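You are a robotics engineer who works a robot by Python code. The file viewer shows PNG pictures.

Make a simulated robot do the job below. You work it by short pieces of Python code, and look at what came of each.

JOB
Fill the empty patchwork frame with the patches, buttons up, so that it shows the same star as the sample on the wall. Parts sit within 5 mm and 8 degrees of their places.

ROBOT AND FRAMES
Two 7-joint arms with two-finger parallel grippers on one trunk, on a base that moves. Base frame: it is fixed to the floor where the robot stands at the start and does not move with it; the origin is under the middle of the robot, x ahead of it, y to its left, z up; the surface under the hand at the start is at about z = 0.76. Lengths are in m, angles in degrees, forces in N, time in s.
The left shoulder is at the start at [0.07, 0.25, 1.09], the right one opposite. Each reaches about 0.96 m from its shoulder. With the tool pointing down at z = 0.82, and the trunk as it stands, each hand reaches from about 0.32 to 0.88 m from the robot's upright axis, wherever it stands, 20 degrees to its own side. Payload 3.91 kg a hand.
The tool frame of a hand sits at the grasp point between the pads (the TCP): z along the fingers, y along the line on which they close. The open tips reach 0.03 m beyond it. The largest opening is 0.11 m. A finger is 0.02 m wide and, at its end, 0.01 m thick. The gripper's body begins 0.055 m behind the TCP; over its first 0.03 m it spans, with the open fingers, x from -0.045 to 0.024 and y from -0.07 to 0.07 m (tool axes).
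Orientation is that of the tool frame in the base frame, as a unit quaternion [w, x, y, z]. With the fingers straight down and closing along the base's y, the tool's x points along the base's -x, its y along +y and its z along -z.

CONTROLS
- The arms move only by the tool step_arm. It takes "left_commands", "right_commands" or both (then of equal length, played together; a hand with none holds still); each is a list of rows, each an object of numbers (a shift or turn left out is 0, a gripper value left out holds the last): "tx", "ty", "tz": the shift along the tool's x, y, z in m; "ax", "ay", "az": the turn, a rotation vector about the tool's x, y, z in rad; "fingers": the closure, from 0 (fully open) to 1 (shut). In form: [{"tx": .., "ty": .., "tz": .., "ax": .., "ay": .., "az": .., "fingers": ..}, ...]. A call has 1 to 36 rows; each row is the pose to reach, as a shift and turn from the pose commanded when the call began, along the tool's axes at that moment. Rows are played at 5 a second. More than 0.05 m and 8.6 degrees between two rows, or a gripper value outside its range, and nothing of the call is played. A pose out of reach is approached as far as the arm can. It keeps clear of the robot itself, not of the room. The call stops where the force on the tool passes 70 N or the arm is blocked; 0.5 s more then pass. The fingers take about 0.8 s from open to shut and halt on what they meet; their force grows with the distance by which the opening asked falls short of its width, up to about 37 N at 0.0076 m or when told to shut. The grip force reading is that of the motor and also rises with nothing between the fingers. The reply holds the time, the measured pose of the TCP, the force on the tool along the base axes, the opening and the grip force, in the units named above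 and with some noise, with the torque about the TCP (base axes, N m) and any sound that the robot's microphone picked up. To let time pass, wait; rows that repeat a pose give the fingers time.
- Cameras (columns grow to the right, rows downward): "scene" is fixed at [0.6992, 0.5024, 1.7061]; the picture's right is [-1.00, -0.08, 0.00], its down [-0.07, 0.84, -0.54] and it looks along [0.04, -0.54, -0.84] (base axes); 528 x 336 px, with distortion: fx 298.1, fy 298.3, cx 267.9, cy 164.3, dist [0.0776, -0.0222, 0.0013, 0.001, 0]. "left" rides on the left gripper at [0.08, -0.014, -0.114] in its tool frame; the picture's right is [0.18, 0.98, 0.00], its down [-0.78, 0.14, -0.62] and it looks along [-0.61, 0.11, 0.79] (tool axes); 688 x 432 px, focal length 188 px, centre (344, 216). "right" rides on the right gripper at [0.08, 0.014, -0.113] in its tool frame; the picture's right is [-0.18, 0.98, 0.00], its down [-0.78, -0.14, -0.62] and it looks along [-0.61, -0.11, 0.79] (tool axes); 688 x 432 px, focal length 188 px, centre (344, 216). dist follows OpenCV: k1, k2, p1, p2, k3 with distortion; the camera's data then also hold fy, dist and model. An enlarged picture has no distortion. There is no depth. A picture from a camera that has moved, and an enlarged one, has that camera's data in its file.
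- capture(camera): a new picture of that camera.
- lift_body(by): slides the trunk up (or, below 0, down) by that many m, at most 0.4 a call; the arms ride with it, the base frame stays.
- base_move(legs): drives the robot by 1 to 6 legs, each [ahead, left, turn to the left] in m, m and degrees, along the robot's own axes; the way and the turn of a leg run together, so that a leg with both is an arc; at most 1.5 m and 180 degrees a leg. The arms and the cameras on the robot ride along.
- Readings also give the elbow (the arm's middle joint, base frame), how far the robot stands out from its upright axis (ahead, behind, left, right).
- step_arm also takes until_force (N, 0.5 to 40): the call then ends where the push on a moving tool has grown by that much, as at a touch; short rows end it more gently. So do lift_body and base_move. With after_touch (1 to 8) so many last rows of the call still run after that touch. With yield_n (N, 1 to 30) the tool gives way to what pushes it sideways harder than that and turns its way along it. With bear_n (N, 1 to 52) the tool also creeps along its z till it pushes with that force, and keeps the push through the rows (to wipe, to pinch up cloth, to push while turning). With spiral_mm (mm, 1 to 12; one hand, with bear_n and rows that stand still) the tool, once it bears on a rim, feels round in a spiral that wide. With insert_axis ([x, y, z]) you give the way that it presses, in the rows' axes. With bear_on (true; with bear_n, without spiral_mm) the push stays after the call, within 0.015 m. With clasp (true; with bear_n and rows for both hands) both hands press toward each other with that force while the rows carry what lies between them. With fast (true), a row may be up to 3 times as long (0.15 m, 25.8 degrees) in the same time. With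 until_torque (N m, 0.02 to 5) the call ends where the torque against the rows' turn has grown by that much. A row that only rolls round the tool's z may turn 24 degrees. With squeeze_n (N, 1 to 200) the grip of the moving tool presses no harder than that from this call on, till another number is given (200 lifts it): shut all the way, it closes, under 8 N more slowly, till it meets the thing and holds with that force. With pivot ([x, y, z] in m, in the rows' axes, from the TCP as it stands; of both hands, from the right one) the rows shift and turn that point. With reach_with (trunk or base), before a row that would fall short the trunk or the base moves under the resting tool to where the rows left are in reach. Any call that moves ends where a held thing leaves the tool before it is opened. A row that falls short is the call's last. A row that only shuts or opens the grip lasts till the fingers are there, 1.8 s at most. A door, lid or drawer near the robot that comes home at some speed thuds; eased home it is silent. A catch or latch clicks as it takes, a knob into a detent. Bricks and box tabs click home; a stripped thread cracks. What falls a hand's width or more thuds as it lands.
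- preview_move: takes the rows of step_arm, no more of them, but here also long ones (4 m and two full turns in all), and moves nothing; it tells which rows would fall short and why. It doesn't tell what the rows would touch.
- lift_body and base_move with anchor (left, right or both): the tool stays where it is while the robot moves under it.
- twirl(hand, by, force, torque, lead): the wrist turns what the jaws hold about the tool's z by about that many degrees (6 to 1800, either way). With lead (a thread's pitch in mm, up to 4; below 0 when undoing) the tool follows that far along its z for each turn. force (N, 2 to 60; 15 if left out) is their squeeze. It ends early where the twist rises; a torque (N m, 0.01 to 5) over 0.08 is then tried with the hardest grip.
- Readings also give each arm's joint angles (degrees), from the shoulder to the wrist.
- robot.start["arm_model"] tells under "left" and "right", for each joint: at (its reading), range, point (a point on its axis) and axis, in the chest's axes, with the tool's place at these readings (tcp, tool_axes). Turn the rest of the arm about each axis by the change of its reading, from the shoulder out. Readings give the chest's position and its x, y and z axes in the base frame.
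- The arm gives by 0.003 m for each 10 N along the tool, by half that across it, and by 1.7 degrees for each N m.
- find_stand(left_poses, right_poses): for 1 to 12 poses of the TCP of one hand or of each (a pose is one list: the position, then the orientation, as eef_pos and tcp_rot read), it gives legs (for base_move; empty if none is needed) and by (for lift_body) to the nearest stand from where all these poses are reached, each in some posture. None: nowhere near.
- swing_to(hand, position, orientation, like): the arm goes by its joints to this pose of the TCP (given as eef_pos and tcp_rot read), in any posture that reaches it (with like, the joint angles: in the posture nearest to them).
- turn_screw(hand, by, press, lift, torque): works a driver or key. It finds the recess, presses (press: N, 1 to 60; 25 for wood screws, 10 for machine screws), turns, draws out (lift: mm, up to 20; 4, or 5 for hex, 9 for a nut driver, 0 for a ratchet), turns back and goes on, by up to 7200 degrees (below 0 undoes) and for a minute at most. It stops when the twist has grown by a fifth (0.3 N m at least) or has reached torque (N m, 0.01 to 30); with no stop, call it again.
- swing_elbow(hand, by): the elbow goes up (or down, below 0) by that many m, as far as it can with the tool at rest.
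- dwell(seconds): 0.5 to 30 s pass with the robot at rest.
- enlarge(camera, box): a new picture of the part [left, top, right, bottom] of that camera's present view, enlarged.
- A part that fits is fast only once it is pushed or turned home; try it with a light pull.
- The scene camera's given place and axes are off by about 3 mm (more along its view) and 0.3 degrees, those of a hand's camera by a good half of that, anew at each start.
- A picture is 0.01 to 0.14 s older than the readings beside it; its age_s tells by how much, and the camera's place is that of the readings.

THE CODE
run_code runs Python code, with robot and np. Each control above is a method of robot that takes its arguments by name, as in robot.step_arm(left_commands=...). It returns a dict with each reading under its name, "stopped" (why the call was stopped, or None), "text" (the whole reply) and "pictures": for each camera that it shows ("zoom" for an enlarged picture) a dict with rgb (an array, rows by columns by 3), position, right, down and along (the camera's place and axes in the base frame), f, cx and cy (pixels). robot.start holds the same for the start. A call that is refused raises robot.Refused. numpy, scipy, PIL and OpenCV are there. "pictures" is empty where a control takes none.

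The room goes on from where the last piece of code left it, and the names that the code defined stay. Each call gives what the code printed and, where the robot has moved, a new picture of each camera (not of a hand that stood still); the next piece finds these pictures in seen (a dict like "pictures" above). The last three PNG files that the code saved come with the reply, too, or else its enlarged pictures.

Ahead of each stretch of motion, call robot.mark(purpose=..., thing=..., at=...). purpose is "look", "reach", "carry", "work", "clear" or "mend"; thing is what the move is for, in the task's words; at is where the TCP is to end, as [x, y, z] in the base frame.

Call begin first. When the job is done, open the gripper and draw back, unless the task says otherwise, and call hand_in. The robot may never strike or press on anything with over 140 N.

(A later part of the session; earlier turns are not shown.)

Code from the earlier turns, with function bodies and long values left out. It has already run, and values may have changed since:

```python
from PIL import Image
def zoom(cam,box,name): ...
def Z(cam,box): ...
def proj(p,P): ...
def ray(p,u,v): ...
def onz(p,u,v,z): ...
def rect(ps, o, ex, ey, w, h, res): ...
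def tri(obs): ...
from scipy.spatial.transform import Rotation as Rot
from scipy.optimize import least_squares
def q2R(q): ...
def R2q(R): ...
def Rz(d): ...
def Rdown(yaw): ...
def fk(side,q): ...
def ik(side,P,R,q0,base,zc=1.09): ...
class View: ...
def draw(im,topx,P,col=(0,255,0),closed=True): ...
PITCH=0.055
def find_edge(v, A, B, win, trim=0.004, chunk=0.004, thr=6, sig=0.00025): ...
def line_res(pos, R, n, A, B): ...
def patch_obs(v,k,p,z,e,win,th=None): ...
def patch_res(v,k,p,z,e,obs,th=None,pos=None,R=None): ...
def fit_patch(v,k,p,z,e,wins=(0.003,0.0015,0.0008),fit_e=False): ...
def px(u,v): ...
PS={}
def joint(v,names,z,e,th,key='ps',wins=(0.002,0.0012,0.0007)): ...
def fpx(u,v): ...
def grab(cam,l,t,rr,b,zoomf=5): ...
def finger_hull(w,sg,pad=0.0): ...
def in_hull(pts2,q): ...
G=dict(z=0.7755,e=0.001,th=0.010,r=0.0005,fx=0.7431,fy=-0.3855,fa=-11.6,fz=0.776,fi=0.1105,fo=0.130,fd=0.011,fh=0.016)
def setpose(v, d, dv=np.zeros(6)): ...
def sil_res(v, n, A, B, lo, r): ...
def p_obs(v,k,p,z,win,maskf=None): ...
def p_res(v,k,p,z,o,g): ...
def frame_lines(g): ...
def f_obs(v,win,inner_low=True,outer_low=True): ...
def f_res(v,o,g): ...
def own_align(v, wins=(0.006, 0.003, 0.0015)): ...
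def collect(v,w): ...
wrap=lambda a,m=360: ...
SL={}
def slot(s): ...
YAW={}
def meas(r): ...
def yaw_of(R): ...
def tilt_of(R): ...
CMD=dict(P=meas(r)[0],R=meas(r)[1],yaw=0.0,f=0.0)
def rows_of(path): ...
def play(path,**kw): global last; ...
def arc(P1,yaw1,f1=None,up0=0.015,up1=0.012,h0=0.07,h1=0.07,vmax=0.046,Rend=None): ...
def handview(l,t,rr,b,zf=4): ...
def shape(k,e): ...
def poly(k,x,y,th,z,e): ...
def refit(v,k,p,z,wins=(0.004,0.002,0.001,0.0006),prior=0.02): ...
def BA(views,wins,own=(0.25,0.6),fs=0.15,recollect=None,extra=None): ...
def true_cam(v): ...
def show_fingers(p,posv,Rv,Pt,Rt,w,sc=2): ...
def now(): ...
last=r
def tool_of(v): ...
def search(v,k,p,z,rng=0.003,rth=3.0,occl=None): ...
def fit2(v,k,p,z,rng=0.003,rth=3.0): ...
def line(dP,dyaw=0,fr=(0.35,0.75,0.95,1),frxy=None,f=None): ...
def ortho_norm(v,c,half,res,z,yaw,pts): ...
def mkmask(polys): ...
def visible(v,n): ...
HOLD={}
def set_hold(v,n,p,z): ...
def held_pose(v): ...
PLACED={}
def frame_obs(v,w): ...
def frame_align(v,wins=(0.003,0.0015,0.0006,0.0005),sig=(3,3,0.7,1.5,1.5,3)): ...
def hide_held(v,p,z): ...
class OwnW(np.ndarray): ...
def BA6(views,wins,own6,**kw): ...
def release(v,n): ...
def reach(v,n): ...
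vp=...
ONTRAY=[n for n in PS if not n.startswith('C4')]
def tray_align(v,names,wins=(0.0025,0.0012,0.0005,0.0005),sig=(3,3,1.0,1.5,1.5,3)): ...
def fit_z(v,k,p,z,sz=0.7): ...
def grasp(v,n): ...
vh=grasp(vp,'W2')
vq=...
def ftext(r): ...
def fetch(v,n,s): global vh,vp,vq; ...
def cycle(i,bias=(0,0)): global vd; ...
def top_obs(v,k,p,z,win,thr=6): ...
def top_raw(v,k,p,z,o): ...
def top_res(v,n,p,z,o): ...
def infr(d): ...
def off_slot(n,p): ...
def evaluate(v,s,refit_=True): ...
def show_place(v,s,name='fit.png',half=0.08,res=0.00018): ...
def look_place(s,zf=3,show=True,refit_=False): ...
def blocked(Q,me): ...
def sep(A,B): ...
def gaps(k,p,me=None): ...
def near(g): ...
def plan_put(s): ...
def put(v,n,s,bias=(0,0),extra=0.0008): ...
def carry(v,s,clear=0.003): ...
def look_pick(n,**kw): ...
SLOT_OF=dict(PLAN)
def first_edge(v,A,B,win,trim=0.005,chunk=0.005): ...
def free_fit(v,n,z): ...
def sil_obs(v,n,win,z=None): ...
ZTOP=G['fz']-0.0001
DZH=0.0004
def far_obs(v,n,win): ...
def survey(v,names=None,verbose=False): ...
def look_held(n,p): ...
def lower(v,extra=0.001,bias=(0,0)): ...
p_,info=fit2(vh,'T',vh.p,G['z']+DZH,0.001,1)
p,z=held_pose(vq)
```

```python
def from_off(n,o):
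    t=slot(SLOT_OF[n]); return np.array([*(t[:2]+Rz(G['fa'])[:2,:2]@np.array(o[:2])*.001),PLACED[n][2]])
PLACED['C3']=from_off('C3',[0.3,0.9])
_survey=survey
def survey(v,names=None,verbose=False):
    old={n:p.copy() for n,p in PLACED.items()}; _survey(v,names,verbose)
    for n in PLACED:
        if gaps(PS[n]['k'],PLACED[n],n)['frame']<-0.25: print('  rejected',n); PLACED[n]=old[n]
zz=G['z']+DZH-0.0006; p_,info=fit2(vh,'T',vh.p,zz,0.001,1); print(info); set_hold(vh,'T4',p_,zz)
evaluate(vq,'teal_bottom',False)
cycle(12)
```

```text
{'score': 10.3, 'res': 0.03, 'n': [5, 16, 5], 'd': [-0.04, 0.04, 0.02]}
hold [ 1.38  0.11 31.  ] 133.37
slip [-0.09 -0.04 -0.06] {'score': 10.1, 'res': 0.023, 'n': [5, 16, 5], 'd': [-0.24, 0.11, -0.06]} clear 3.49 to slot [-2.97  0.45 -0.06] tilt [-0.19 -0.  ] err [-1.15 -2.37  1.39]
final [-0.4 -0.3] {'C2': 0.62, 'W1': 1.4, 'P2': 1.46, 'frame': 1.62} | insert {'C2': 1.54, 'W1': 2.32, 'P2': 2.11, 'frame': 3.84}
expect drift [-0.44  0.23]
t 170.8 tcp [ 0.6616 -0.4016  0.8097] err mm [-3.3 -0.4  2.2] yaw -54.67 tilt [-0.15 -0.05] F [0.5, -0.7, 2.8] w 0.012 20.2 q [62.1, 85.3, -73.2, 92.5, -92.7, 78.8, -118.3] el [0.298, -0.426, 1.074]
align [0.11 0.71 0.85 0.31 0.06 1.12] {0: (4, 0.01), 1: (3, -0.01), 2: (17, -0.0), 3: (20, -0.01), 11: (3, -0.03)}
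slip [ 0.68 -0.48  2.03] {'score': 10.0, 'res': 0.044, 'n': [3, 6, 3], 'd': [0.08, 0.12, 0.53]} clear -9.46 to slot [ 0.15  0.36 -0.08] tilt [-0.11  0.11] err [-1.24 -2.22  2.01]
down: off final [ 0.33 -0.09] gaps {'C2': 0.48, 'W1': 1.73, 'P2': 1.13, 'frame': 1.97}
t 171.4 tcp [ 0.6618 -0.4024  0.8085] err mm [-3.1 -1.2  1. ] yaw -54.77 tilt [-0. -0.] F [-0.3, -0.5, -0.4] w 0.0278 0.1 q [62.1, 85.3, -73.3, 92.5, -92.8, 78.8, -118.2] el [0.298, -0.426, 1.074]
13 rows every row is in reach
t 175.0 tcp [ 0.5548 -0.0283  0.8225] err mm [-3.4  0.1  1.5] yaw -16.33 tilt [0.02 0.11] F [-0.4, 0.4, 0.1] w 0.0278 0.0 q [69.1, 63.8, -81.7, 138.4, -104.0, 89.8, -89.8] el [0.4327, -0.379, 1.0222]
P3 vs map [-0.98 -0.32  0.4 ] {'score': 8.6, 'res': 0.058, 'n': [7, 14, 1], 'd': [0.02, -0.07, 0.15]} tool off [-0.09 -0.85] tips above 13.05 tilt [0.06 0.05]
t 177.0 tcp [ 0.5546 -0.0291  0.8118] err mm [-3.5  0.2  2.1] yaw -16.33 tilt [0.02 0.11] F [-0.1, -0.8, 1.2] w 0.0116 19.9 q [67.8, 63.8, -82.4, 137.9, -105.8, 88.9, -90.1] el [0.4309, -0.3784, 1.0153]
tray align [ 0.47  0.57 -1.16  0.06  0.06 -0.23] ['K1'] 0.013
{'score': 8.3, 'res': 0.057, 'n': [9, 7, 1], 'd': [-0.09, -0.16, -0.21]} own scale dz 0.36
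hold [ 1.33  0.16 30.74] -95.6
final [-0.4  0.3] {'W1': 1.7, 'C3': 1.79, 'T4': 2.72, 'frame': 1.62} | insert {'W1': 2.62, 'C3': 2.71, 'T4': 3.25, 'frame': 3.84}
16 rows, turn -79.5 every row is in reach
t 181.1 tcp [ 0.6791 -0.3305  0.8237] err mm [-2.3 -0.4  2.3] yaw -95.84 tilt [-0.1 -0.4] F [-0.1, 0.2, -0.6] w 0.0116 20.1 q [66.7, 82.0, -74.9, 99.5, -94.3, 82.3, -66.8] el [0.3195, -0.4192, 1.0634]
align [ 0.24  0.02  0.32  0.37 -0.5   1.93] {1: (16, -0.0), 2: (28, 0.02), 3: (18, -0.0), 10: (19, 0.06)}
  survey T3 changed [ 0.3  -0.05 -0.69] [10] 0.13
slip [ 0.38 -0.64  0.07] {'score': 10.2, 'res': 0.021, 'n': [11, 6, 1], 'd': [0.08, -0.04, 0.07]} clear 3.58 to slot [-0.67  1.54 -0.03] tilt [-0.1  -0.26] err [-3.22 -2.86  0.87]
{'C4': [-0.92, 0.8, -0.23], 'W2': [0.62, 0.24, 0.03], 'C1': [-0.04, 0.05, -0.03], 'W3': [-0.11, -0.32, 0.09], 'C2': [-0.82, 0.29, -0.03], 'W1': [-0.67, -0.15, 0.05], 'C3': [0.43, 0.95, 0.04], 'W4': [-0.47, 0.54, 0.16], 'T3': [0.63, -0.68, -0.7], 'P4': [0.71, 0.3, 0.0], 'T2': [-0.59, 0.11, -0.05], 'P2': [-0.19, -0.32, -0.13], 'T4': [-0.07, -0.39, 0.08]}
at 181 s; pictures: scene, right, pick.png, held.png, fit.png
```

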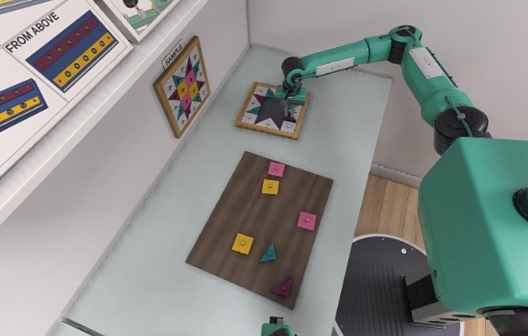

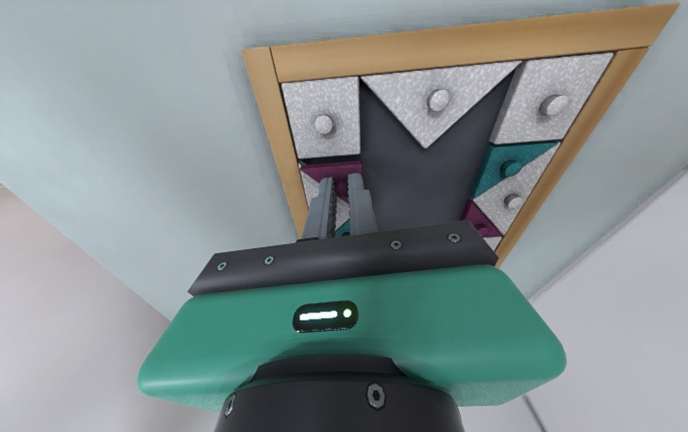

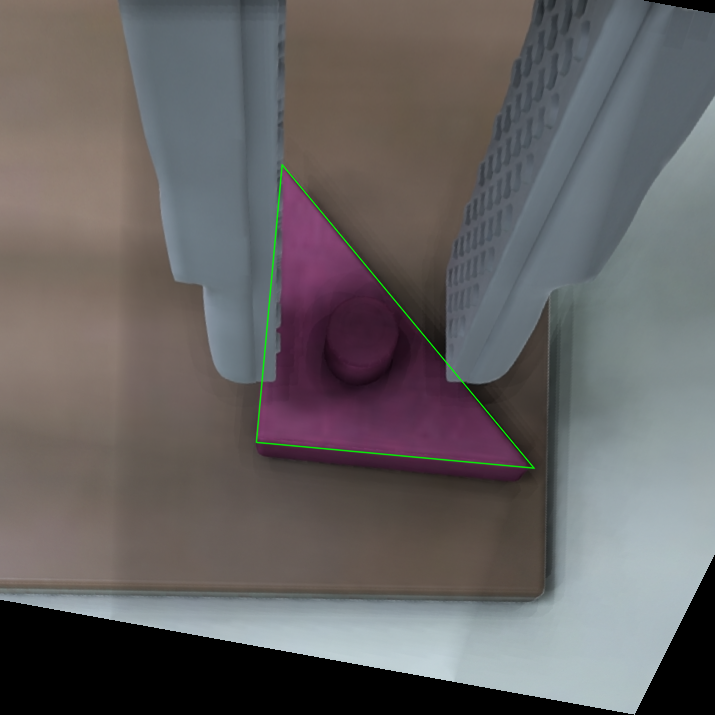

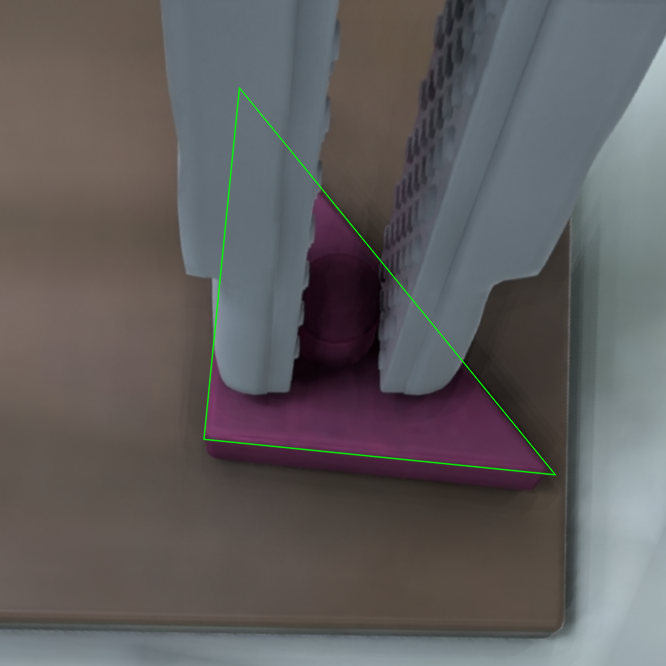

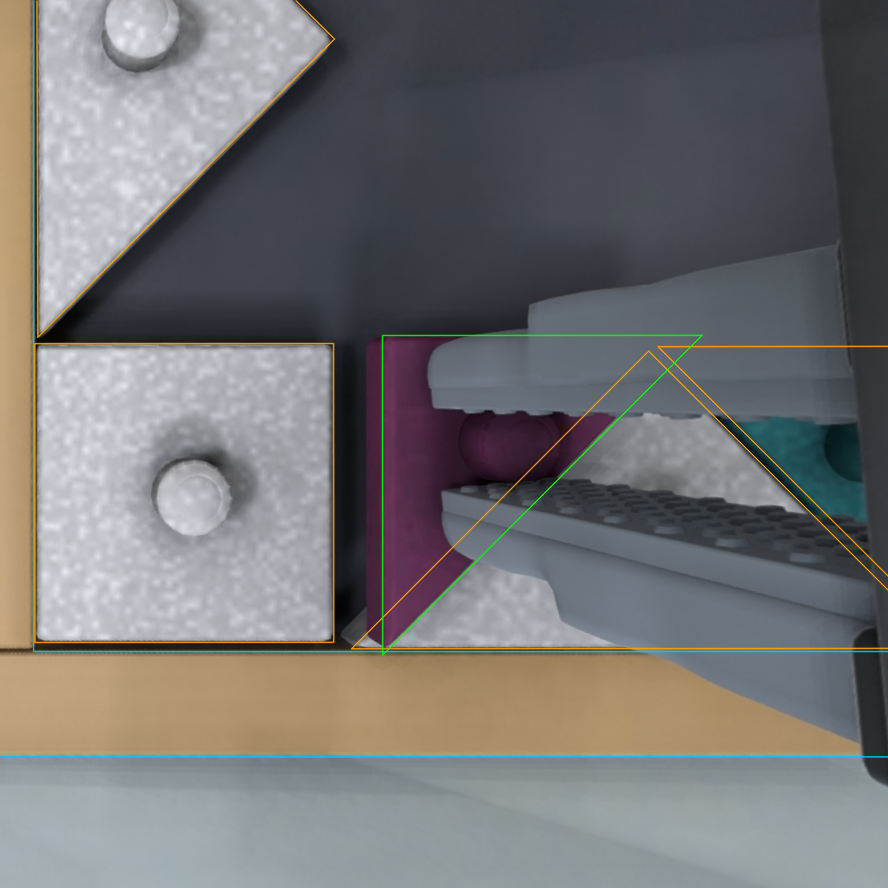

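```python
evaluate(vq,'purple_bottom',True); set_hold(vq,'P3',vq.p,vq.z)
PLACED['T3'][2]+=0.65
cycle(13)
```

```text
slip [ 0.38 -0.64  0.07] {'score': 10.2, 'res': 0.021, 'n': [11, 6, 1], 'd': [0.08, -0.04, 0.07]} clear 3.58 to slot [-1.05  2.18 -0.1 ] tilt [-0.1  -0.26] err [-3.22 -2.86  0.87]
hold [ 0.74  0.6  30.74] -95.54
final [-0.4  0.3] {'W1': 1.7, 'C3': 1.86, 'T4': 2.72, 'frame': 1.62} | insert {'W1': 2.62, 'C3': 2.78, 'T4': 3.25, 'frame': 3.84}
expect drift [-0.02  0.61]
t 182.6 tcp [ 0.6775 -0.3275  0.8108] err mm [-2.5  0.6  3. ] yaw -95.75 tilt [-0.34 -0.31] F [0.2, -0.1, 3.9] w 0.0116 20.4 q [65.6, 81.7, -75.4, 99.6, -94.9, 80.6, -66.5] el [0.3171, -0.4222, 1.0614]
align [-0.52  0.26  0.2  -0.37 -0.26  1.  ] {1: (12, 0.0), 2: (27, 0.02), 3: (17, -0.0), 10: (19, 0.07)}
slip [-0.19 -0.95 -0.15] {'score': 11.9, 'res': 0.014, 'n': [11, 3, 1], 'd': [-0.19, -0.35, -0.9]} clear -8.18 to slot [-0.2  -0.45 -0.15] tilt [-0.31 -0.19] err [-2.83 -2.14  2.76]
down: off final [0.5  0.18] gaps {'W1': 2.16, 'C3': 1.66, 'T4': 2.92, 'frame': 2.08}
t 183.6 tcp [ 0.6786 -0.3289  0.8106] err mm [-1.4 -0.8  2.8] yaw -95.75 tilt [-0.19 -0.48] F [0.3, -0.3, -0.4] w 0.0276 0.2 q [65.6, 81.6, -75.4, 99.4, -94.8, 80.9, -66.6] el [0.3246, -0.423, 1.0625]
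17 rows every row is in reach
t 188.2 tcp [0.7162 0.2314 0.8234] err mm [-2.1 -0.2  3.1] yaw -104.54 tilt [-0.23  0.11] F [0.0, -0.3, -0.6] w 0.0276 0.0 q [73.2, 17.0, -80.5, 98.0, -105.8, 96.4, 3.3] el [0.6219, -0.1255, 0.9785]
T1 vs map [ 0.46 -0.14 -0.13] {'score': 11.4, 'res': 0.059, 'n': [8, 15, 11], 'd': [-0.04, -0.04, -0.13]} tool off [ 0.21 -0.  ] tips above 14.14 tilt [-0.21  0.14]
t 189.9 tcp [0.7158 0.2315 0.8099] err mm [-2.7 -0.1  2.1] yaw -104.7 tilt [-0.07  0.09] F [-0.3, -0.7, -0.7] w 0.012 12.9 q [72.2, 17.1, -81.2, 97.5, -106.6, 95.3, 2.9] el [0.6187, -0.1278, 0.9713]
tray align [-1.34 -0.24  0.88  0.09 -0.07  1.59] ['Y1', 'P1'] 0.042
{'score': 11.0, 'res': 0.006, 'n': [3, 4, 11], 'd': [-0.04, -0.36, 0.39]} own scale dz 0.19
hold [-0.22  0.32 30.35] 30.15
final [-0.18  0.4 ] {'C3': 0.59, 'W4': 0.97, 'P3': 1.09, 'frame': 1.62} | insert {'C3': 1.51, 'W4': 1.9, 'P3': 1.89, 'frame': 3.84}
18 rows, turn 63.0 every row is in reach
t 194.3 tcp [ 0.7217 -0.3021  0.821 ] err mm [-1.6 -0.9 -0. ] yaw -41.94 tilt [ 0.11 -0.04] F [0.6, -0.2, -0.1] w 0.0121 18.0 q [69.1, 74.7, -75.3, 95.4, -95.9, 84.9, -117.9] el [0.3655, -0.4103, 1.0466]
align [-0.31  0.38 -0.46  0.07  0.01  1.1 ] {0: (3, -0.01), 2: (24, 0.01), 3: (28, -0.01), 10: (15, 0.03)}
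  survey C3 changed [-0.65 -0.07 -0.01] [0 0 8 8] 0.03
  survey P2 changed [ 0.07  0.55 -0.03] [0 0 7] 0.03
  survey P3 changed [-0.9   0.37 -0.08] [ 0 12  8] 0.06
slip [-0.06  0.11 -0.11] {'score': 10.7, 'res': 0.036, 'n': [3, 4, 11], 'd': [-0.21, 0.11, -0.36]} clear 3.16 to slot [-1.89  1.65  0.35] tilt [0.11 0.01] err [-0.67 -1.84  0.46]
{'C4': [-0.92, 0.8, -0.23], 'W2': [0.62, 0.24, 0.03], 'C1': [0.1, 0.05, 0.08], 'W3': [-0.11, -0.32, 0.09], 'C2': [-0.66, 0.29, -0.01], 'W1': [-0.61, -0.21, 0.08], 'C3': [-0.2, 0.76, 0.03], 'W4': [-0.45, 0.53, 0.19], 'T3': [0.63, -0.68, -0.05], 'P4': [0.71, 0.3, 0.0], 'T2': [-0.59, 0.11, -0.05], 'P2': [-0.24, 0.23, -0.17], 'T4': [-0.22, -0.39, 0.31], 'P3': [-0.85, 0.66, 0.06]}
at 194 s; pictures: scene, right, pick.png, held.png, fit.png
```

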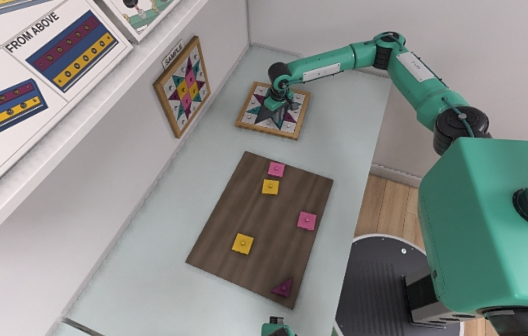

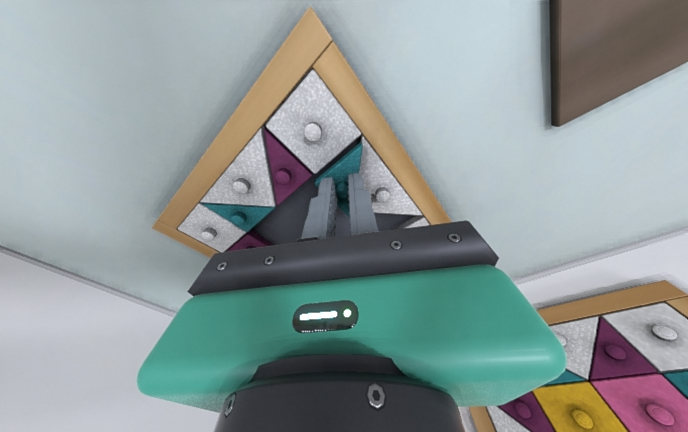

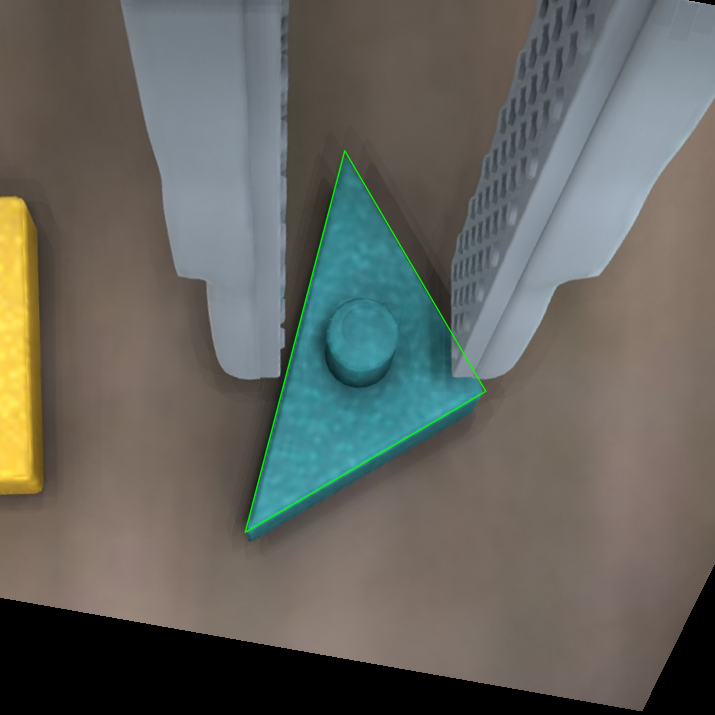

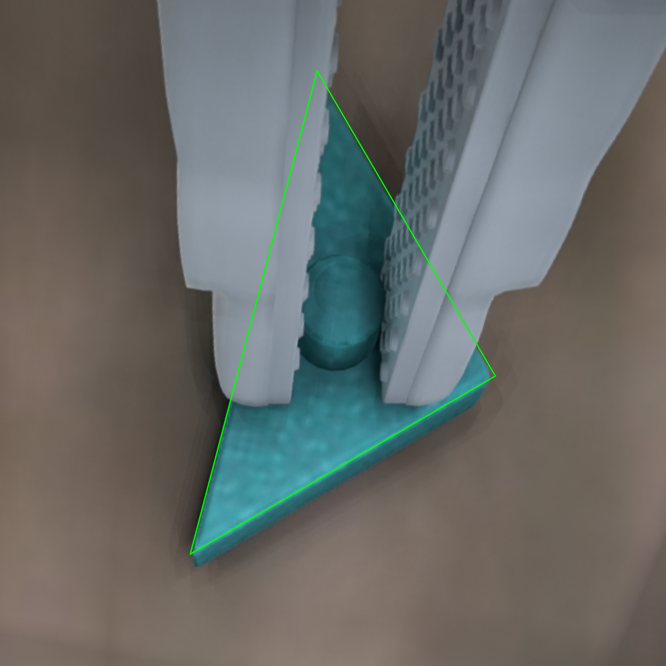

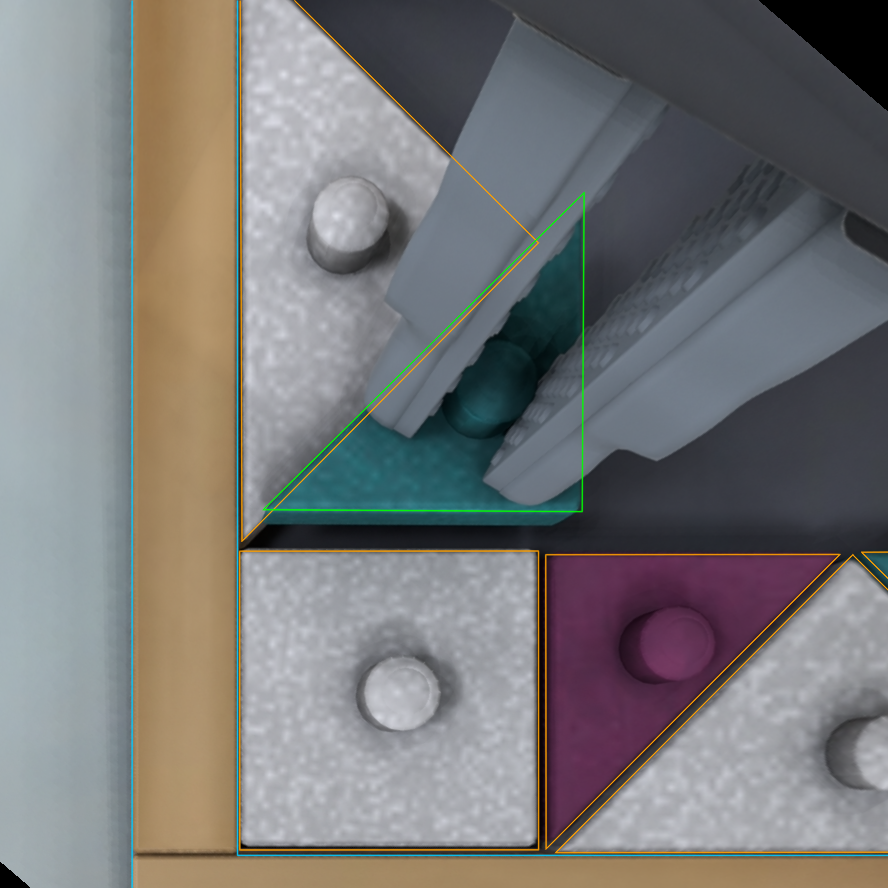

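```python
def fetch(v,n,s):
    global vp,vh,vq
    reach(v,n); vp=look_pick(n)
    if vp.info['res']>0.12 or np.linalg.norm(vp.p[:2]-PS[n]['p'][:2])>0.0032 or sum(vp.info['n'])<14: print('CHECK pick'); return
    vh=grasp(vp,n)
    if not(0.0105<last['right_grip_width']<0.0135 and 0.029<HOLD['P'][2]<0.0335): print('CHECK grip'); return
    carry(vh,s,0.003); vq=look_place(s)
cycle(14)
```

```text
final [-0.3  0.4] {'C3': 1.11, 'W4': 1.03, 'P3': 1.78, 'frame': 1.62} | insert {'C3': 2.02, 'W4': 1.96, 'P3': 2.7, 'frame': 3.84}
expect drift [-0.53 -0.16]
t 195.9 tcp [ 0.719  -0.2979  0.8086] err mm [-2.8  1.   0.8] yaw -41.33 tilt [ 0.21 -0.08] F [-0.6, 0.8, 0.8] w 0.0121 18.4 q [67.9, 74.6, -75.7, 95.6, -96.4, 83.5, -118.0] el [0.3686, -0.4119, 1.0465]
align [-0.87 -0.16 -0.12 -0.17  0.13 -0.71] {0: (1, -0.01), 2: (21, 0.02), 3: (28, -0.0), 10: (13, 0.07)}
slip [ 0.73  0.36 -0.98] {'score': 12.1, 'res': 0.059, 'n': [3, 4, 6], 'd': [0.13, 0.06, 0.27]} clear -9.39 to slot [ 0.54 -0.83 -0.16] tilt [ 0.18 -0.01] err [-1.49 -1.64  1.14]
down: off final [-0.39  0.3 ] gaps {'C3': 0.64, 'W4': 1.2, 'P3': 1.44, 'frame': 1.37}
t 196.5 tcp [ 0.7183 -0.2999  0.81  ] err mm [-3.5 -1.   2.2] yaw -41.33 tilt [ 0.32 -0.12] F [0.7, -0.2, 0.5] w 0.028 0.0 q [67.9, 74.6, -75.7, 95.5, -96.3, 83.5, -118.1] el [0.3686, -0.4119, 1.0465]
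18 rows every row is in reach
t 201.1 tcp [0.6664 0.3245 0.8238] err mm [-1.7 -0.   1.9] yaw 45.79 tilt [-0.02 -0.26] F [0.0, -0.6, 0.3] w 0.028 0.1 q [77.3, 5.6, -86.7, 95.6, -102.6, 92.9, -136.5] el [0.6383, -0.0483, 1.0012]
P1 vs map [-0.51 -0.88 -0.01] {'score': 7.8, 'res': 0.014, 'n': [11, 12, 9], 'd': [0.04, -0.03, -0.01]} tool off [-1.05 -2.29] tips above 14.35 tilt [ 0.05 -0.39]
t 202.9 tcp [0.6638 0.3219 0.811 ] err mm [-3.2 -0.3  1.8] yaw 45.65 tilt [0.21 0.09] F [1.0, 1.3, 0.8] w 0.012 11.9 q [76.4, 5.8, -87.6, 95.7, -103.4, 92.1, -136.5] el [0.635, -0.0502, 0.9935]
tray align [-0.55  0.6   0.72 -0.06 -0.05 -0.05] ['Y1'] 0.016
{'score': 7.3, 'res': 0.025, 'n': [10, 6, 3], 'd': [-0.31, -0.1, 0.22]} own scale dz 0.28
hold [-0.11  0.48 31.07] -146.4
final [0.3 0.4] {'C1': 0.99, 'W4': 1.75, 'T3': 2.27, 'T1': 3.01, 'frame': 1.62} | insert {'C1': 1.91, 'W4': 2.67, 'T3': 2.47, 'T1': 3.93, 'frame': 3.84}
29 rows, turn -180.8 right hand would fall short: row 26 (row 26: joint 7 at its end (1 is at the shoulder); short by 0.012 m and 217.0 degrees; another posture of the arm reaches the last pose; with reach_with the robot looks for a place from which the rows are in reach)
Traceback (most recent call last):
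  File "code50", line 8, in <module>
    cycle(14)
    ~~~~~^^^^
  File "code33", line 22, in cycle
    if i+1<len(PLAN): fetch(vd,*PLAN[i+1])
                      ~~~~~^^^^^^^^^^^^^^^
  File "code50", line 7, in fetch
    carry(vh,s,0.003); vq=look_place(s)
    ~~~~~^^^^^^^^^^^^
  File "code41", line 56, in carry
    assert 'every row' in pv
           ^^^^^^^^^^^^^^^^^
AssertionError
at 203 s; pictures: scene, right, down.png, pick.png, held.png
```

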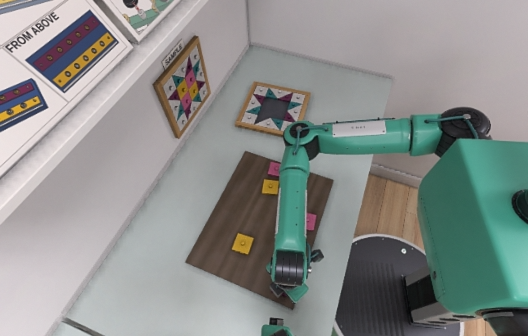

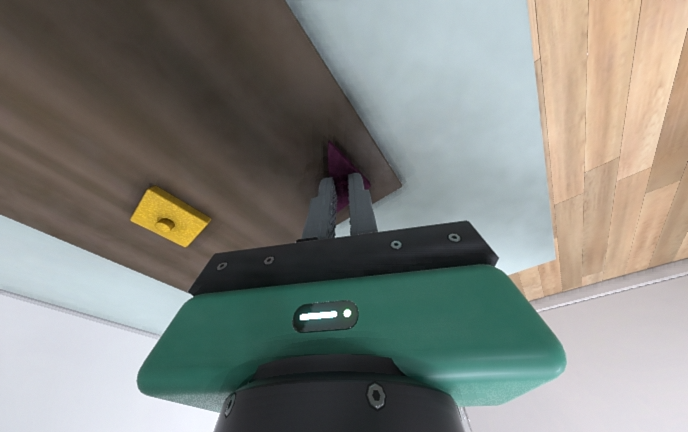

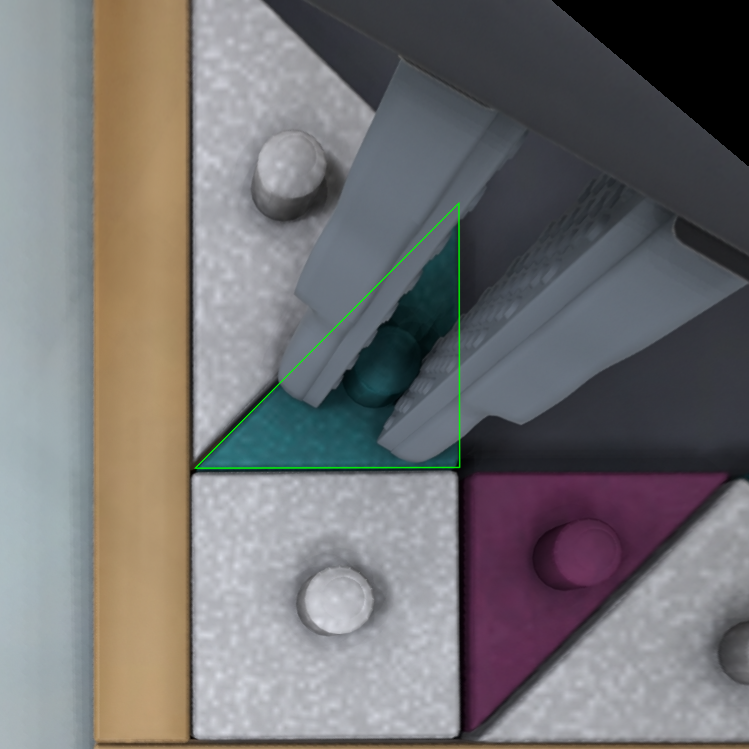

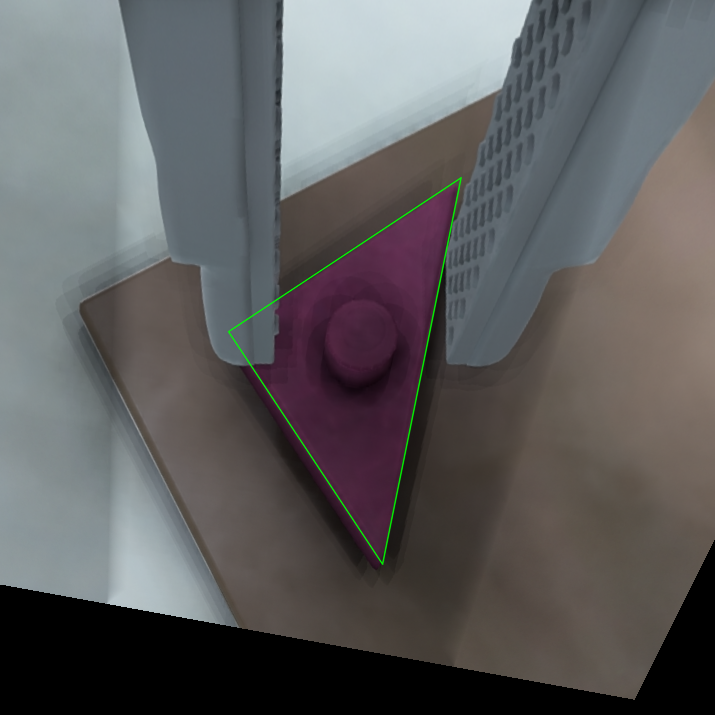

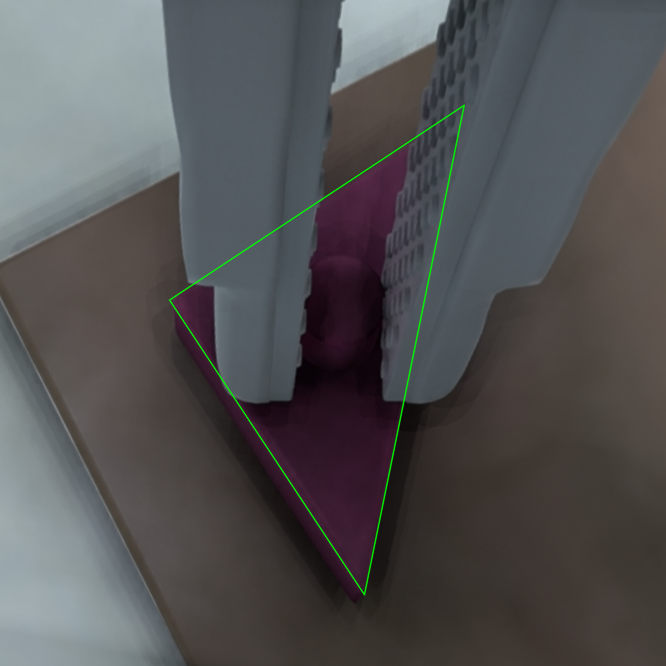

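```python
def rows_of(path):
    rows=[]; prev=np.zeros(3)
    for P,R,f in path:
        t=CMD['R'].T@(P-CMD['P']); a=Rot.from_matrix(CMD['R'].T@R).as_rotvec(); m=np.linalg.norm(a)
        if m>1:
            b=a*(m-2*np.pi)/m
            if np.linalg.norm(b-prev)<np.linalg.norm(a-prev): a=b
        prev=a
        rows.append(dict(tx=float(t[0]),ty=float(t[1]),tz=float(t[2]),ax=float(a[0]),ay=float(a[1]),az=float(a[2]),fingers=float(f)))
    return rows
carry(vh,'purple_left',0.003)
CMD['yaw']=wrap(yaw_of(CMD['R'])); print(CMD['yaw'])
vq=look_place('purple_left')
```

```text
final [0.3 0.4] {'C1': 0.99, 'W4': 1.75, 'T3': 2.27, 'T1': 3.01, 'frame': 1.62} | insert {'C1': 1.91, 'W4': 2.67, 'T3': 2.47, 'T1': 3.93, 'frame': 3.84}
29 rows, turn -180.8 every row is in reach
t 209.4 tcp [ 0.7906 -0.3162  0.8224] err mm [-3.3 -1.2  0.7] yaw -134.87 tilt [-0.04  0.11] F [-0.6, -0.4, -0.7] w 0.0115 18.3 q [67.0, 64.7, -68.2, 80.1, -99.8, 89.0, -31.5] el [0.4246, -0.3815, 1.024]
-134.97030462773307
align [-1.04  0.07  1.11  0.34  0.09  0.66] {1: (23, 0.0), 3: (2, -0.01), 6: (28, 0.01), 10: (22, -0.0)}
  survey W2 changed [-0.69  0.7  -0.06] [12 19] 0.03
  survey C1 changed [-0.53 -0.   -0.14] [0 8 8 8] 0.26
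slip [ 0.09  0.22 -0.3 ] {'score': 9.1, 'res': 0.009, 'n': [10, 6, 3], 'd': [0.09, -0.08, 0.2]} clear 3.19 to slot [ 3.13  1.51 -0.11] tilt [0.09 0.11] err [-4.22 -1.93  0.49]
{'C4': [-0.92, 0.8, -0.23], 'W2': [-0.19, 0.79, -0.03], 'C1': [-0.42, -0.06, -0.06], 'W3': [-0.11, -0.32, 0.09], 'C2': [-0.66, 0.29, -0.01], 'W1': [-0.61, -0.21, 0.08], 'C3': [-0.2, 0.76, 0.03], 'W4': [-0.61, 0.38, 0.17], 'T3': [0.54, -0.35, -0.03], 'P4': [0.71, 0.3, 0.0], 'T2': [-0.59, 0.11, -0.05], 'P2': [-0.24, 0.23, -0.17], 'T4': [-0.22, -0.39, 0.31], 'P3': [-0.85, 0.66, 0.06], 'T1': [-0.85, 0.74, 0.25]}
at 209 s; pictures: scene, right, fit.png
```

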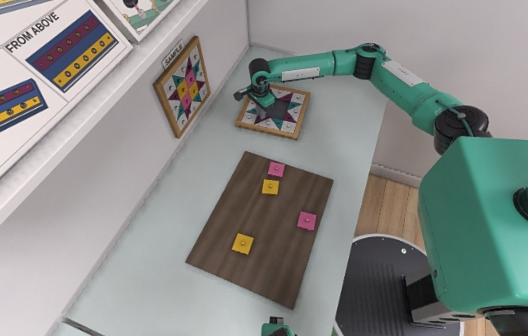

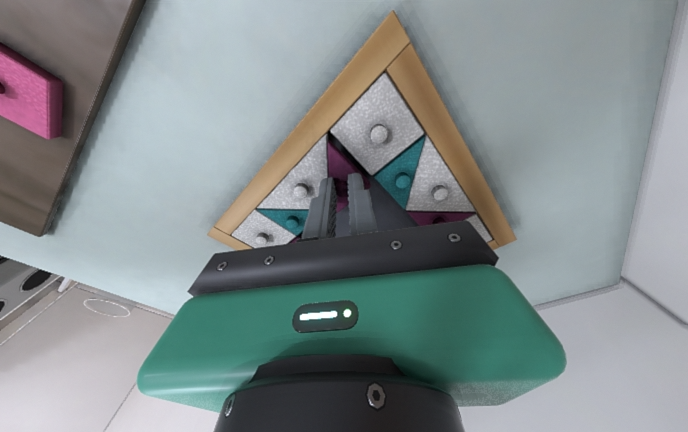

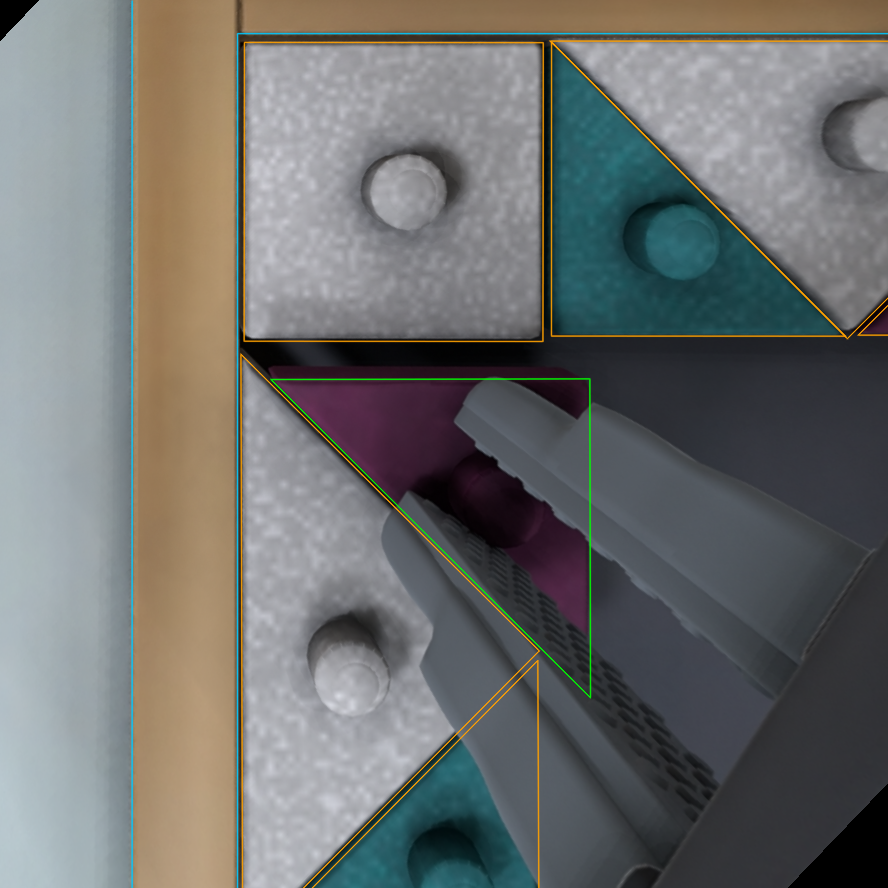

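```python
PLACED['W2']=from_off('W2',[0.5,0.3]); PLACED['C1']=from_off('C1',[-0.05,0.05]); PLACED['T3']=from_off('T3',[0.55,-0.55])
_plan_T=plan_put
def side_gaps(p):
    # room on the four sides of a centre square, frame axes, mm
    Rf=Rz(G['fa'])[:2,:2]; h=PITCH/2-G['e']; res={}
    for ax in (0,1):
        for sg in (1,-1):
            best=99
            for n,q in PLACED.items():
                V=(poly(PS[n]['k'],*q,0,G['e'])[:,:2]-p[:2])@Rf
                pts=np.vstack([V[i]+(V[(i+1)%len(V)]-V[i])*np.linspace(0,1,60)[:,None] for i in range(len(V))])
                m=(abs(pts[:,1-ax])<h-0.003)&(pts[:,ax]*sg>0)
                if m.any(): best=min(best,((pts[m,ax]*sg).min()-h)*1000)
            res[ax,sg]=best
    return res
def plan_put(s):
    k,c,th=SL[s]
    if k=='T': return _plan_T(s)
    t=slot(s); Rf=Rz(G['fa'])[:2,:2]; g=side_gaps(t); d=np.zeros(2); pre=np.zeros(2)
    for ax in (0,1):
        o=int(np.sign(c[ax])); go,gi=g[ax,o],g[ax,-o]
        if gi>10: d[ax]=o*(go-0.5); pre[ax]=-o*1.5
        else: d[ax]=o*(go-gi)/2
    fin=t+[*(Rf@d*.001),0]; ins=t+[*(Rf@(d+pre)*.001),0]
    print('final',d.round(2),near(gaps(k,fin)),'| insert',near(gaps(k,ins)))
    return fin,ins
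YAW['K2']=(-85,-88); YAW['Y2']=(-65,-73)
cycle(15,bias=(-0.0002,0))
```

```text
final [0.3 0.4] {'C1': 0.84, 'W4': 1.77, 'T3': 2.16, 'T1': 3.17, 'frame': 1.62} | insert {'C1': 1.76, 'W4': 2.68, 'T3': 2.39, 'frame': 3.84}
expect drift [ 0.18 -0.09]
t 211.0 tcp [ 0.7938 -0.3134  0.8114] err mm [-3.2 -0.3  2.9] yaw -134.87 tilt [-0. -0.] F [-0.3, 0.2, 3.3] w 0.0115 17.9 q [66.1, 64.0, -68.4, 79.3, -100.2, 87.8, -31.6] el [0.4268, -0.3779, 1.0196]
align [-0.69 -0.99  1.15  0.13 -0.09 -0.69] {1: (21, -0.0), 6: (28, -0.0), 10: (19, -0.01)}
slip [-0.    0.19 -0.48] {'score': 14.2, 'res': 0.049, 'n': [10, 6, 3], 'd': [0.15, 0.04, 0.02]} clear -8.61 to slot [ 0.47 -0.64 -0.09] tilt [0.09 0.05] err [-4.68 -1.74  1.94]
down: off final [-0.89  0.14] gaps {'C1': 1.71, 'W4': 1.1, 'T3': 2.33, 'T1': 2.5, 'frame': 1.45}
t 211.6 tcp [ 0.7949 -0.3143  0.8109] err mm [-2.1 -1.2  2.4] yaw -134.97 tilt [ 0.15 -0.06] F [-0.8, 0.0, -0.2] w 0.0277 0.0 q [66.0, 64.0, -68.4, 79.2, -100.1, 87.8, -31.7] el [0.4268, -0.3779, 1.0196]
11 rows every row is in reach
t 214.1 tcp [ 0.716  -0.0762  0.8227] err mm [-2.2  1.4  1.6] yaw -85.22 tilt [-0.07 -0.25] F [-1.1, 0.1, 0.3] w 0.0277 0.0 q [68.7, 57.2, -74.2, 110.4, -101.4, 91.4, -43.4] el [0.4646, -0.3557, 1.0062]
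K2 vs map [-0.98  0.97  0.2 ] {'score': 12.3, 'res': 0.037, 'n': [1, 6, 7, 3], 'd': [0.02, 0.02, -0.05]} tool off [-2.15  0.68] tips above 12.33 tilt [ 0.07 -0.33]
t 216.3 tcp [ 0.7134 -0.0768  0.8126] err mm [-2.7  0.1  2.1] yaw -85.06 tilt [-0.32 -0.18] F [-0.6, -1.5, 0.8] w 0.012 20.4 q [67.5, 57.5, -74.6, 110.9, -102.6, 90.2, -43.2] el [0.4643, -0.3553, 1.0023]
tray align [ 0.35  0.59 -0.08 -0.    0.01  0.04] ['Y2'] 0.013
{'score': 13.3, 'res': 0.025, 'n': [11, 9, 2, 7], 'd': [0.05, 0.04, -0.06]} own scale dz 0.15
hold [-0.17  0.34 32.39] 255.9
final [ 1.43 -0.59] {'C4': -0.26, 'W2': 1.47, 'W3': 2.42, 'T3': 2.12, 'P4': 0.5, 'T2': 0.5, 'P2': 3.69} | insert {'C4': 1.24, 'W2': 2.05, 'W3': 2.71, 'T3': 1.82, 'P4': 2.0, 'T2': 2.0, 'P2': 2.19}
14 rows, turn -2.2 every row is in reach
t 219.3 tcp [ 0.7637 -0.4115  0.8233] err mm [-2.1 -1.5  0.3] yaw -87.08 tilt [ 0.09 -0.24] F [-0.8, 0.2, -0.7] w 0.012 20.5 q [67.3, 70.5, -69.5, 73.1, -96.7, 86.8, -91.6] el [0.3892, -0.4005, 1.0407]
align [-1.45  0.51  0.38 -1.49  0.21 -1.17] {0: (4, 0.0), 1: (20, -0.0), 3: (22, -0.0)}
  survey C2 changed [-0.44  0.07 -0.05] [0 8 8] 0.01
  survey T4 changed [ 0.54  0.61 -0.25] [2 0 8] 0.04
slip [-0.02  0.04  0.01] {'score': 14.9, 'res': 0.038, 'n': [11, 9, 2, 7], 'd': [-0.02, 0.04, 0.01]} clear 3.08 to slot [ 0.99 -0.6  -0.24] tilt [ 0.1  -0.04] err [-3.16 -2.32  0.38]
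{'C4': [-0.92, 0.8, -0.23], 'W2': [0.39, 0.3, -0.04], 'C1': [-0.05, 0.05, -0.06], 'W3': [-0.11, -0.32, 0.09], 'C2': [-1.1, 0.27, -0.07], 'W1': [-0.94, -0.22, -0.08], 'C3': [-0.2, 0.76, 0.03], 'W4': [-0.61, 0.38, 0.17], 'T3': [0.49, -0.4, -0.04], 'P4': [0.71, 0.33, -0.07], 'T2': [-0.59, 0.11, -0.05], 'P2': [-0.6, 0.07, -0.26], 'T4': [0.2, 0.32, 0.07], 'P3': [-0.58, 0.61, -0.17], 'T1': [-0.85, 0.74, 0.25], 'P1': [-0.59, 0.54, 0.09]}
at 219 s; pictures: scene, right, pick.png, held.png, fit.png
```

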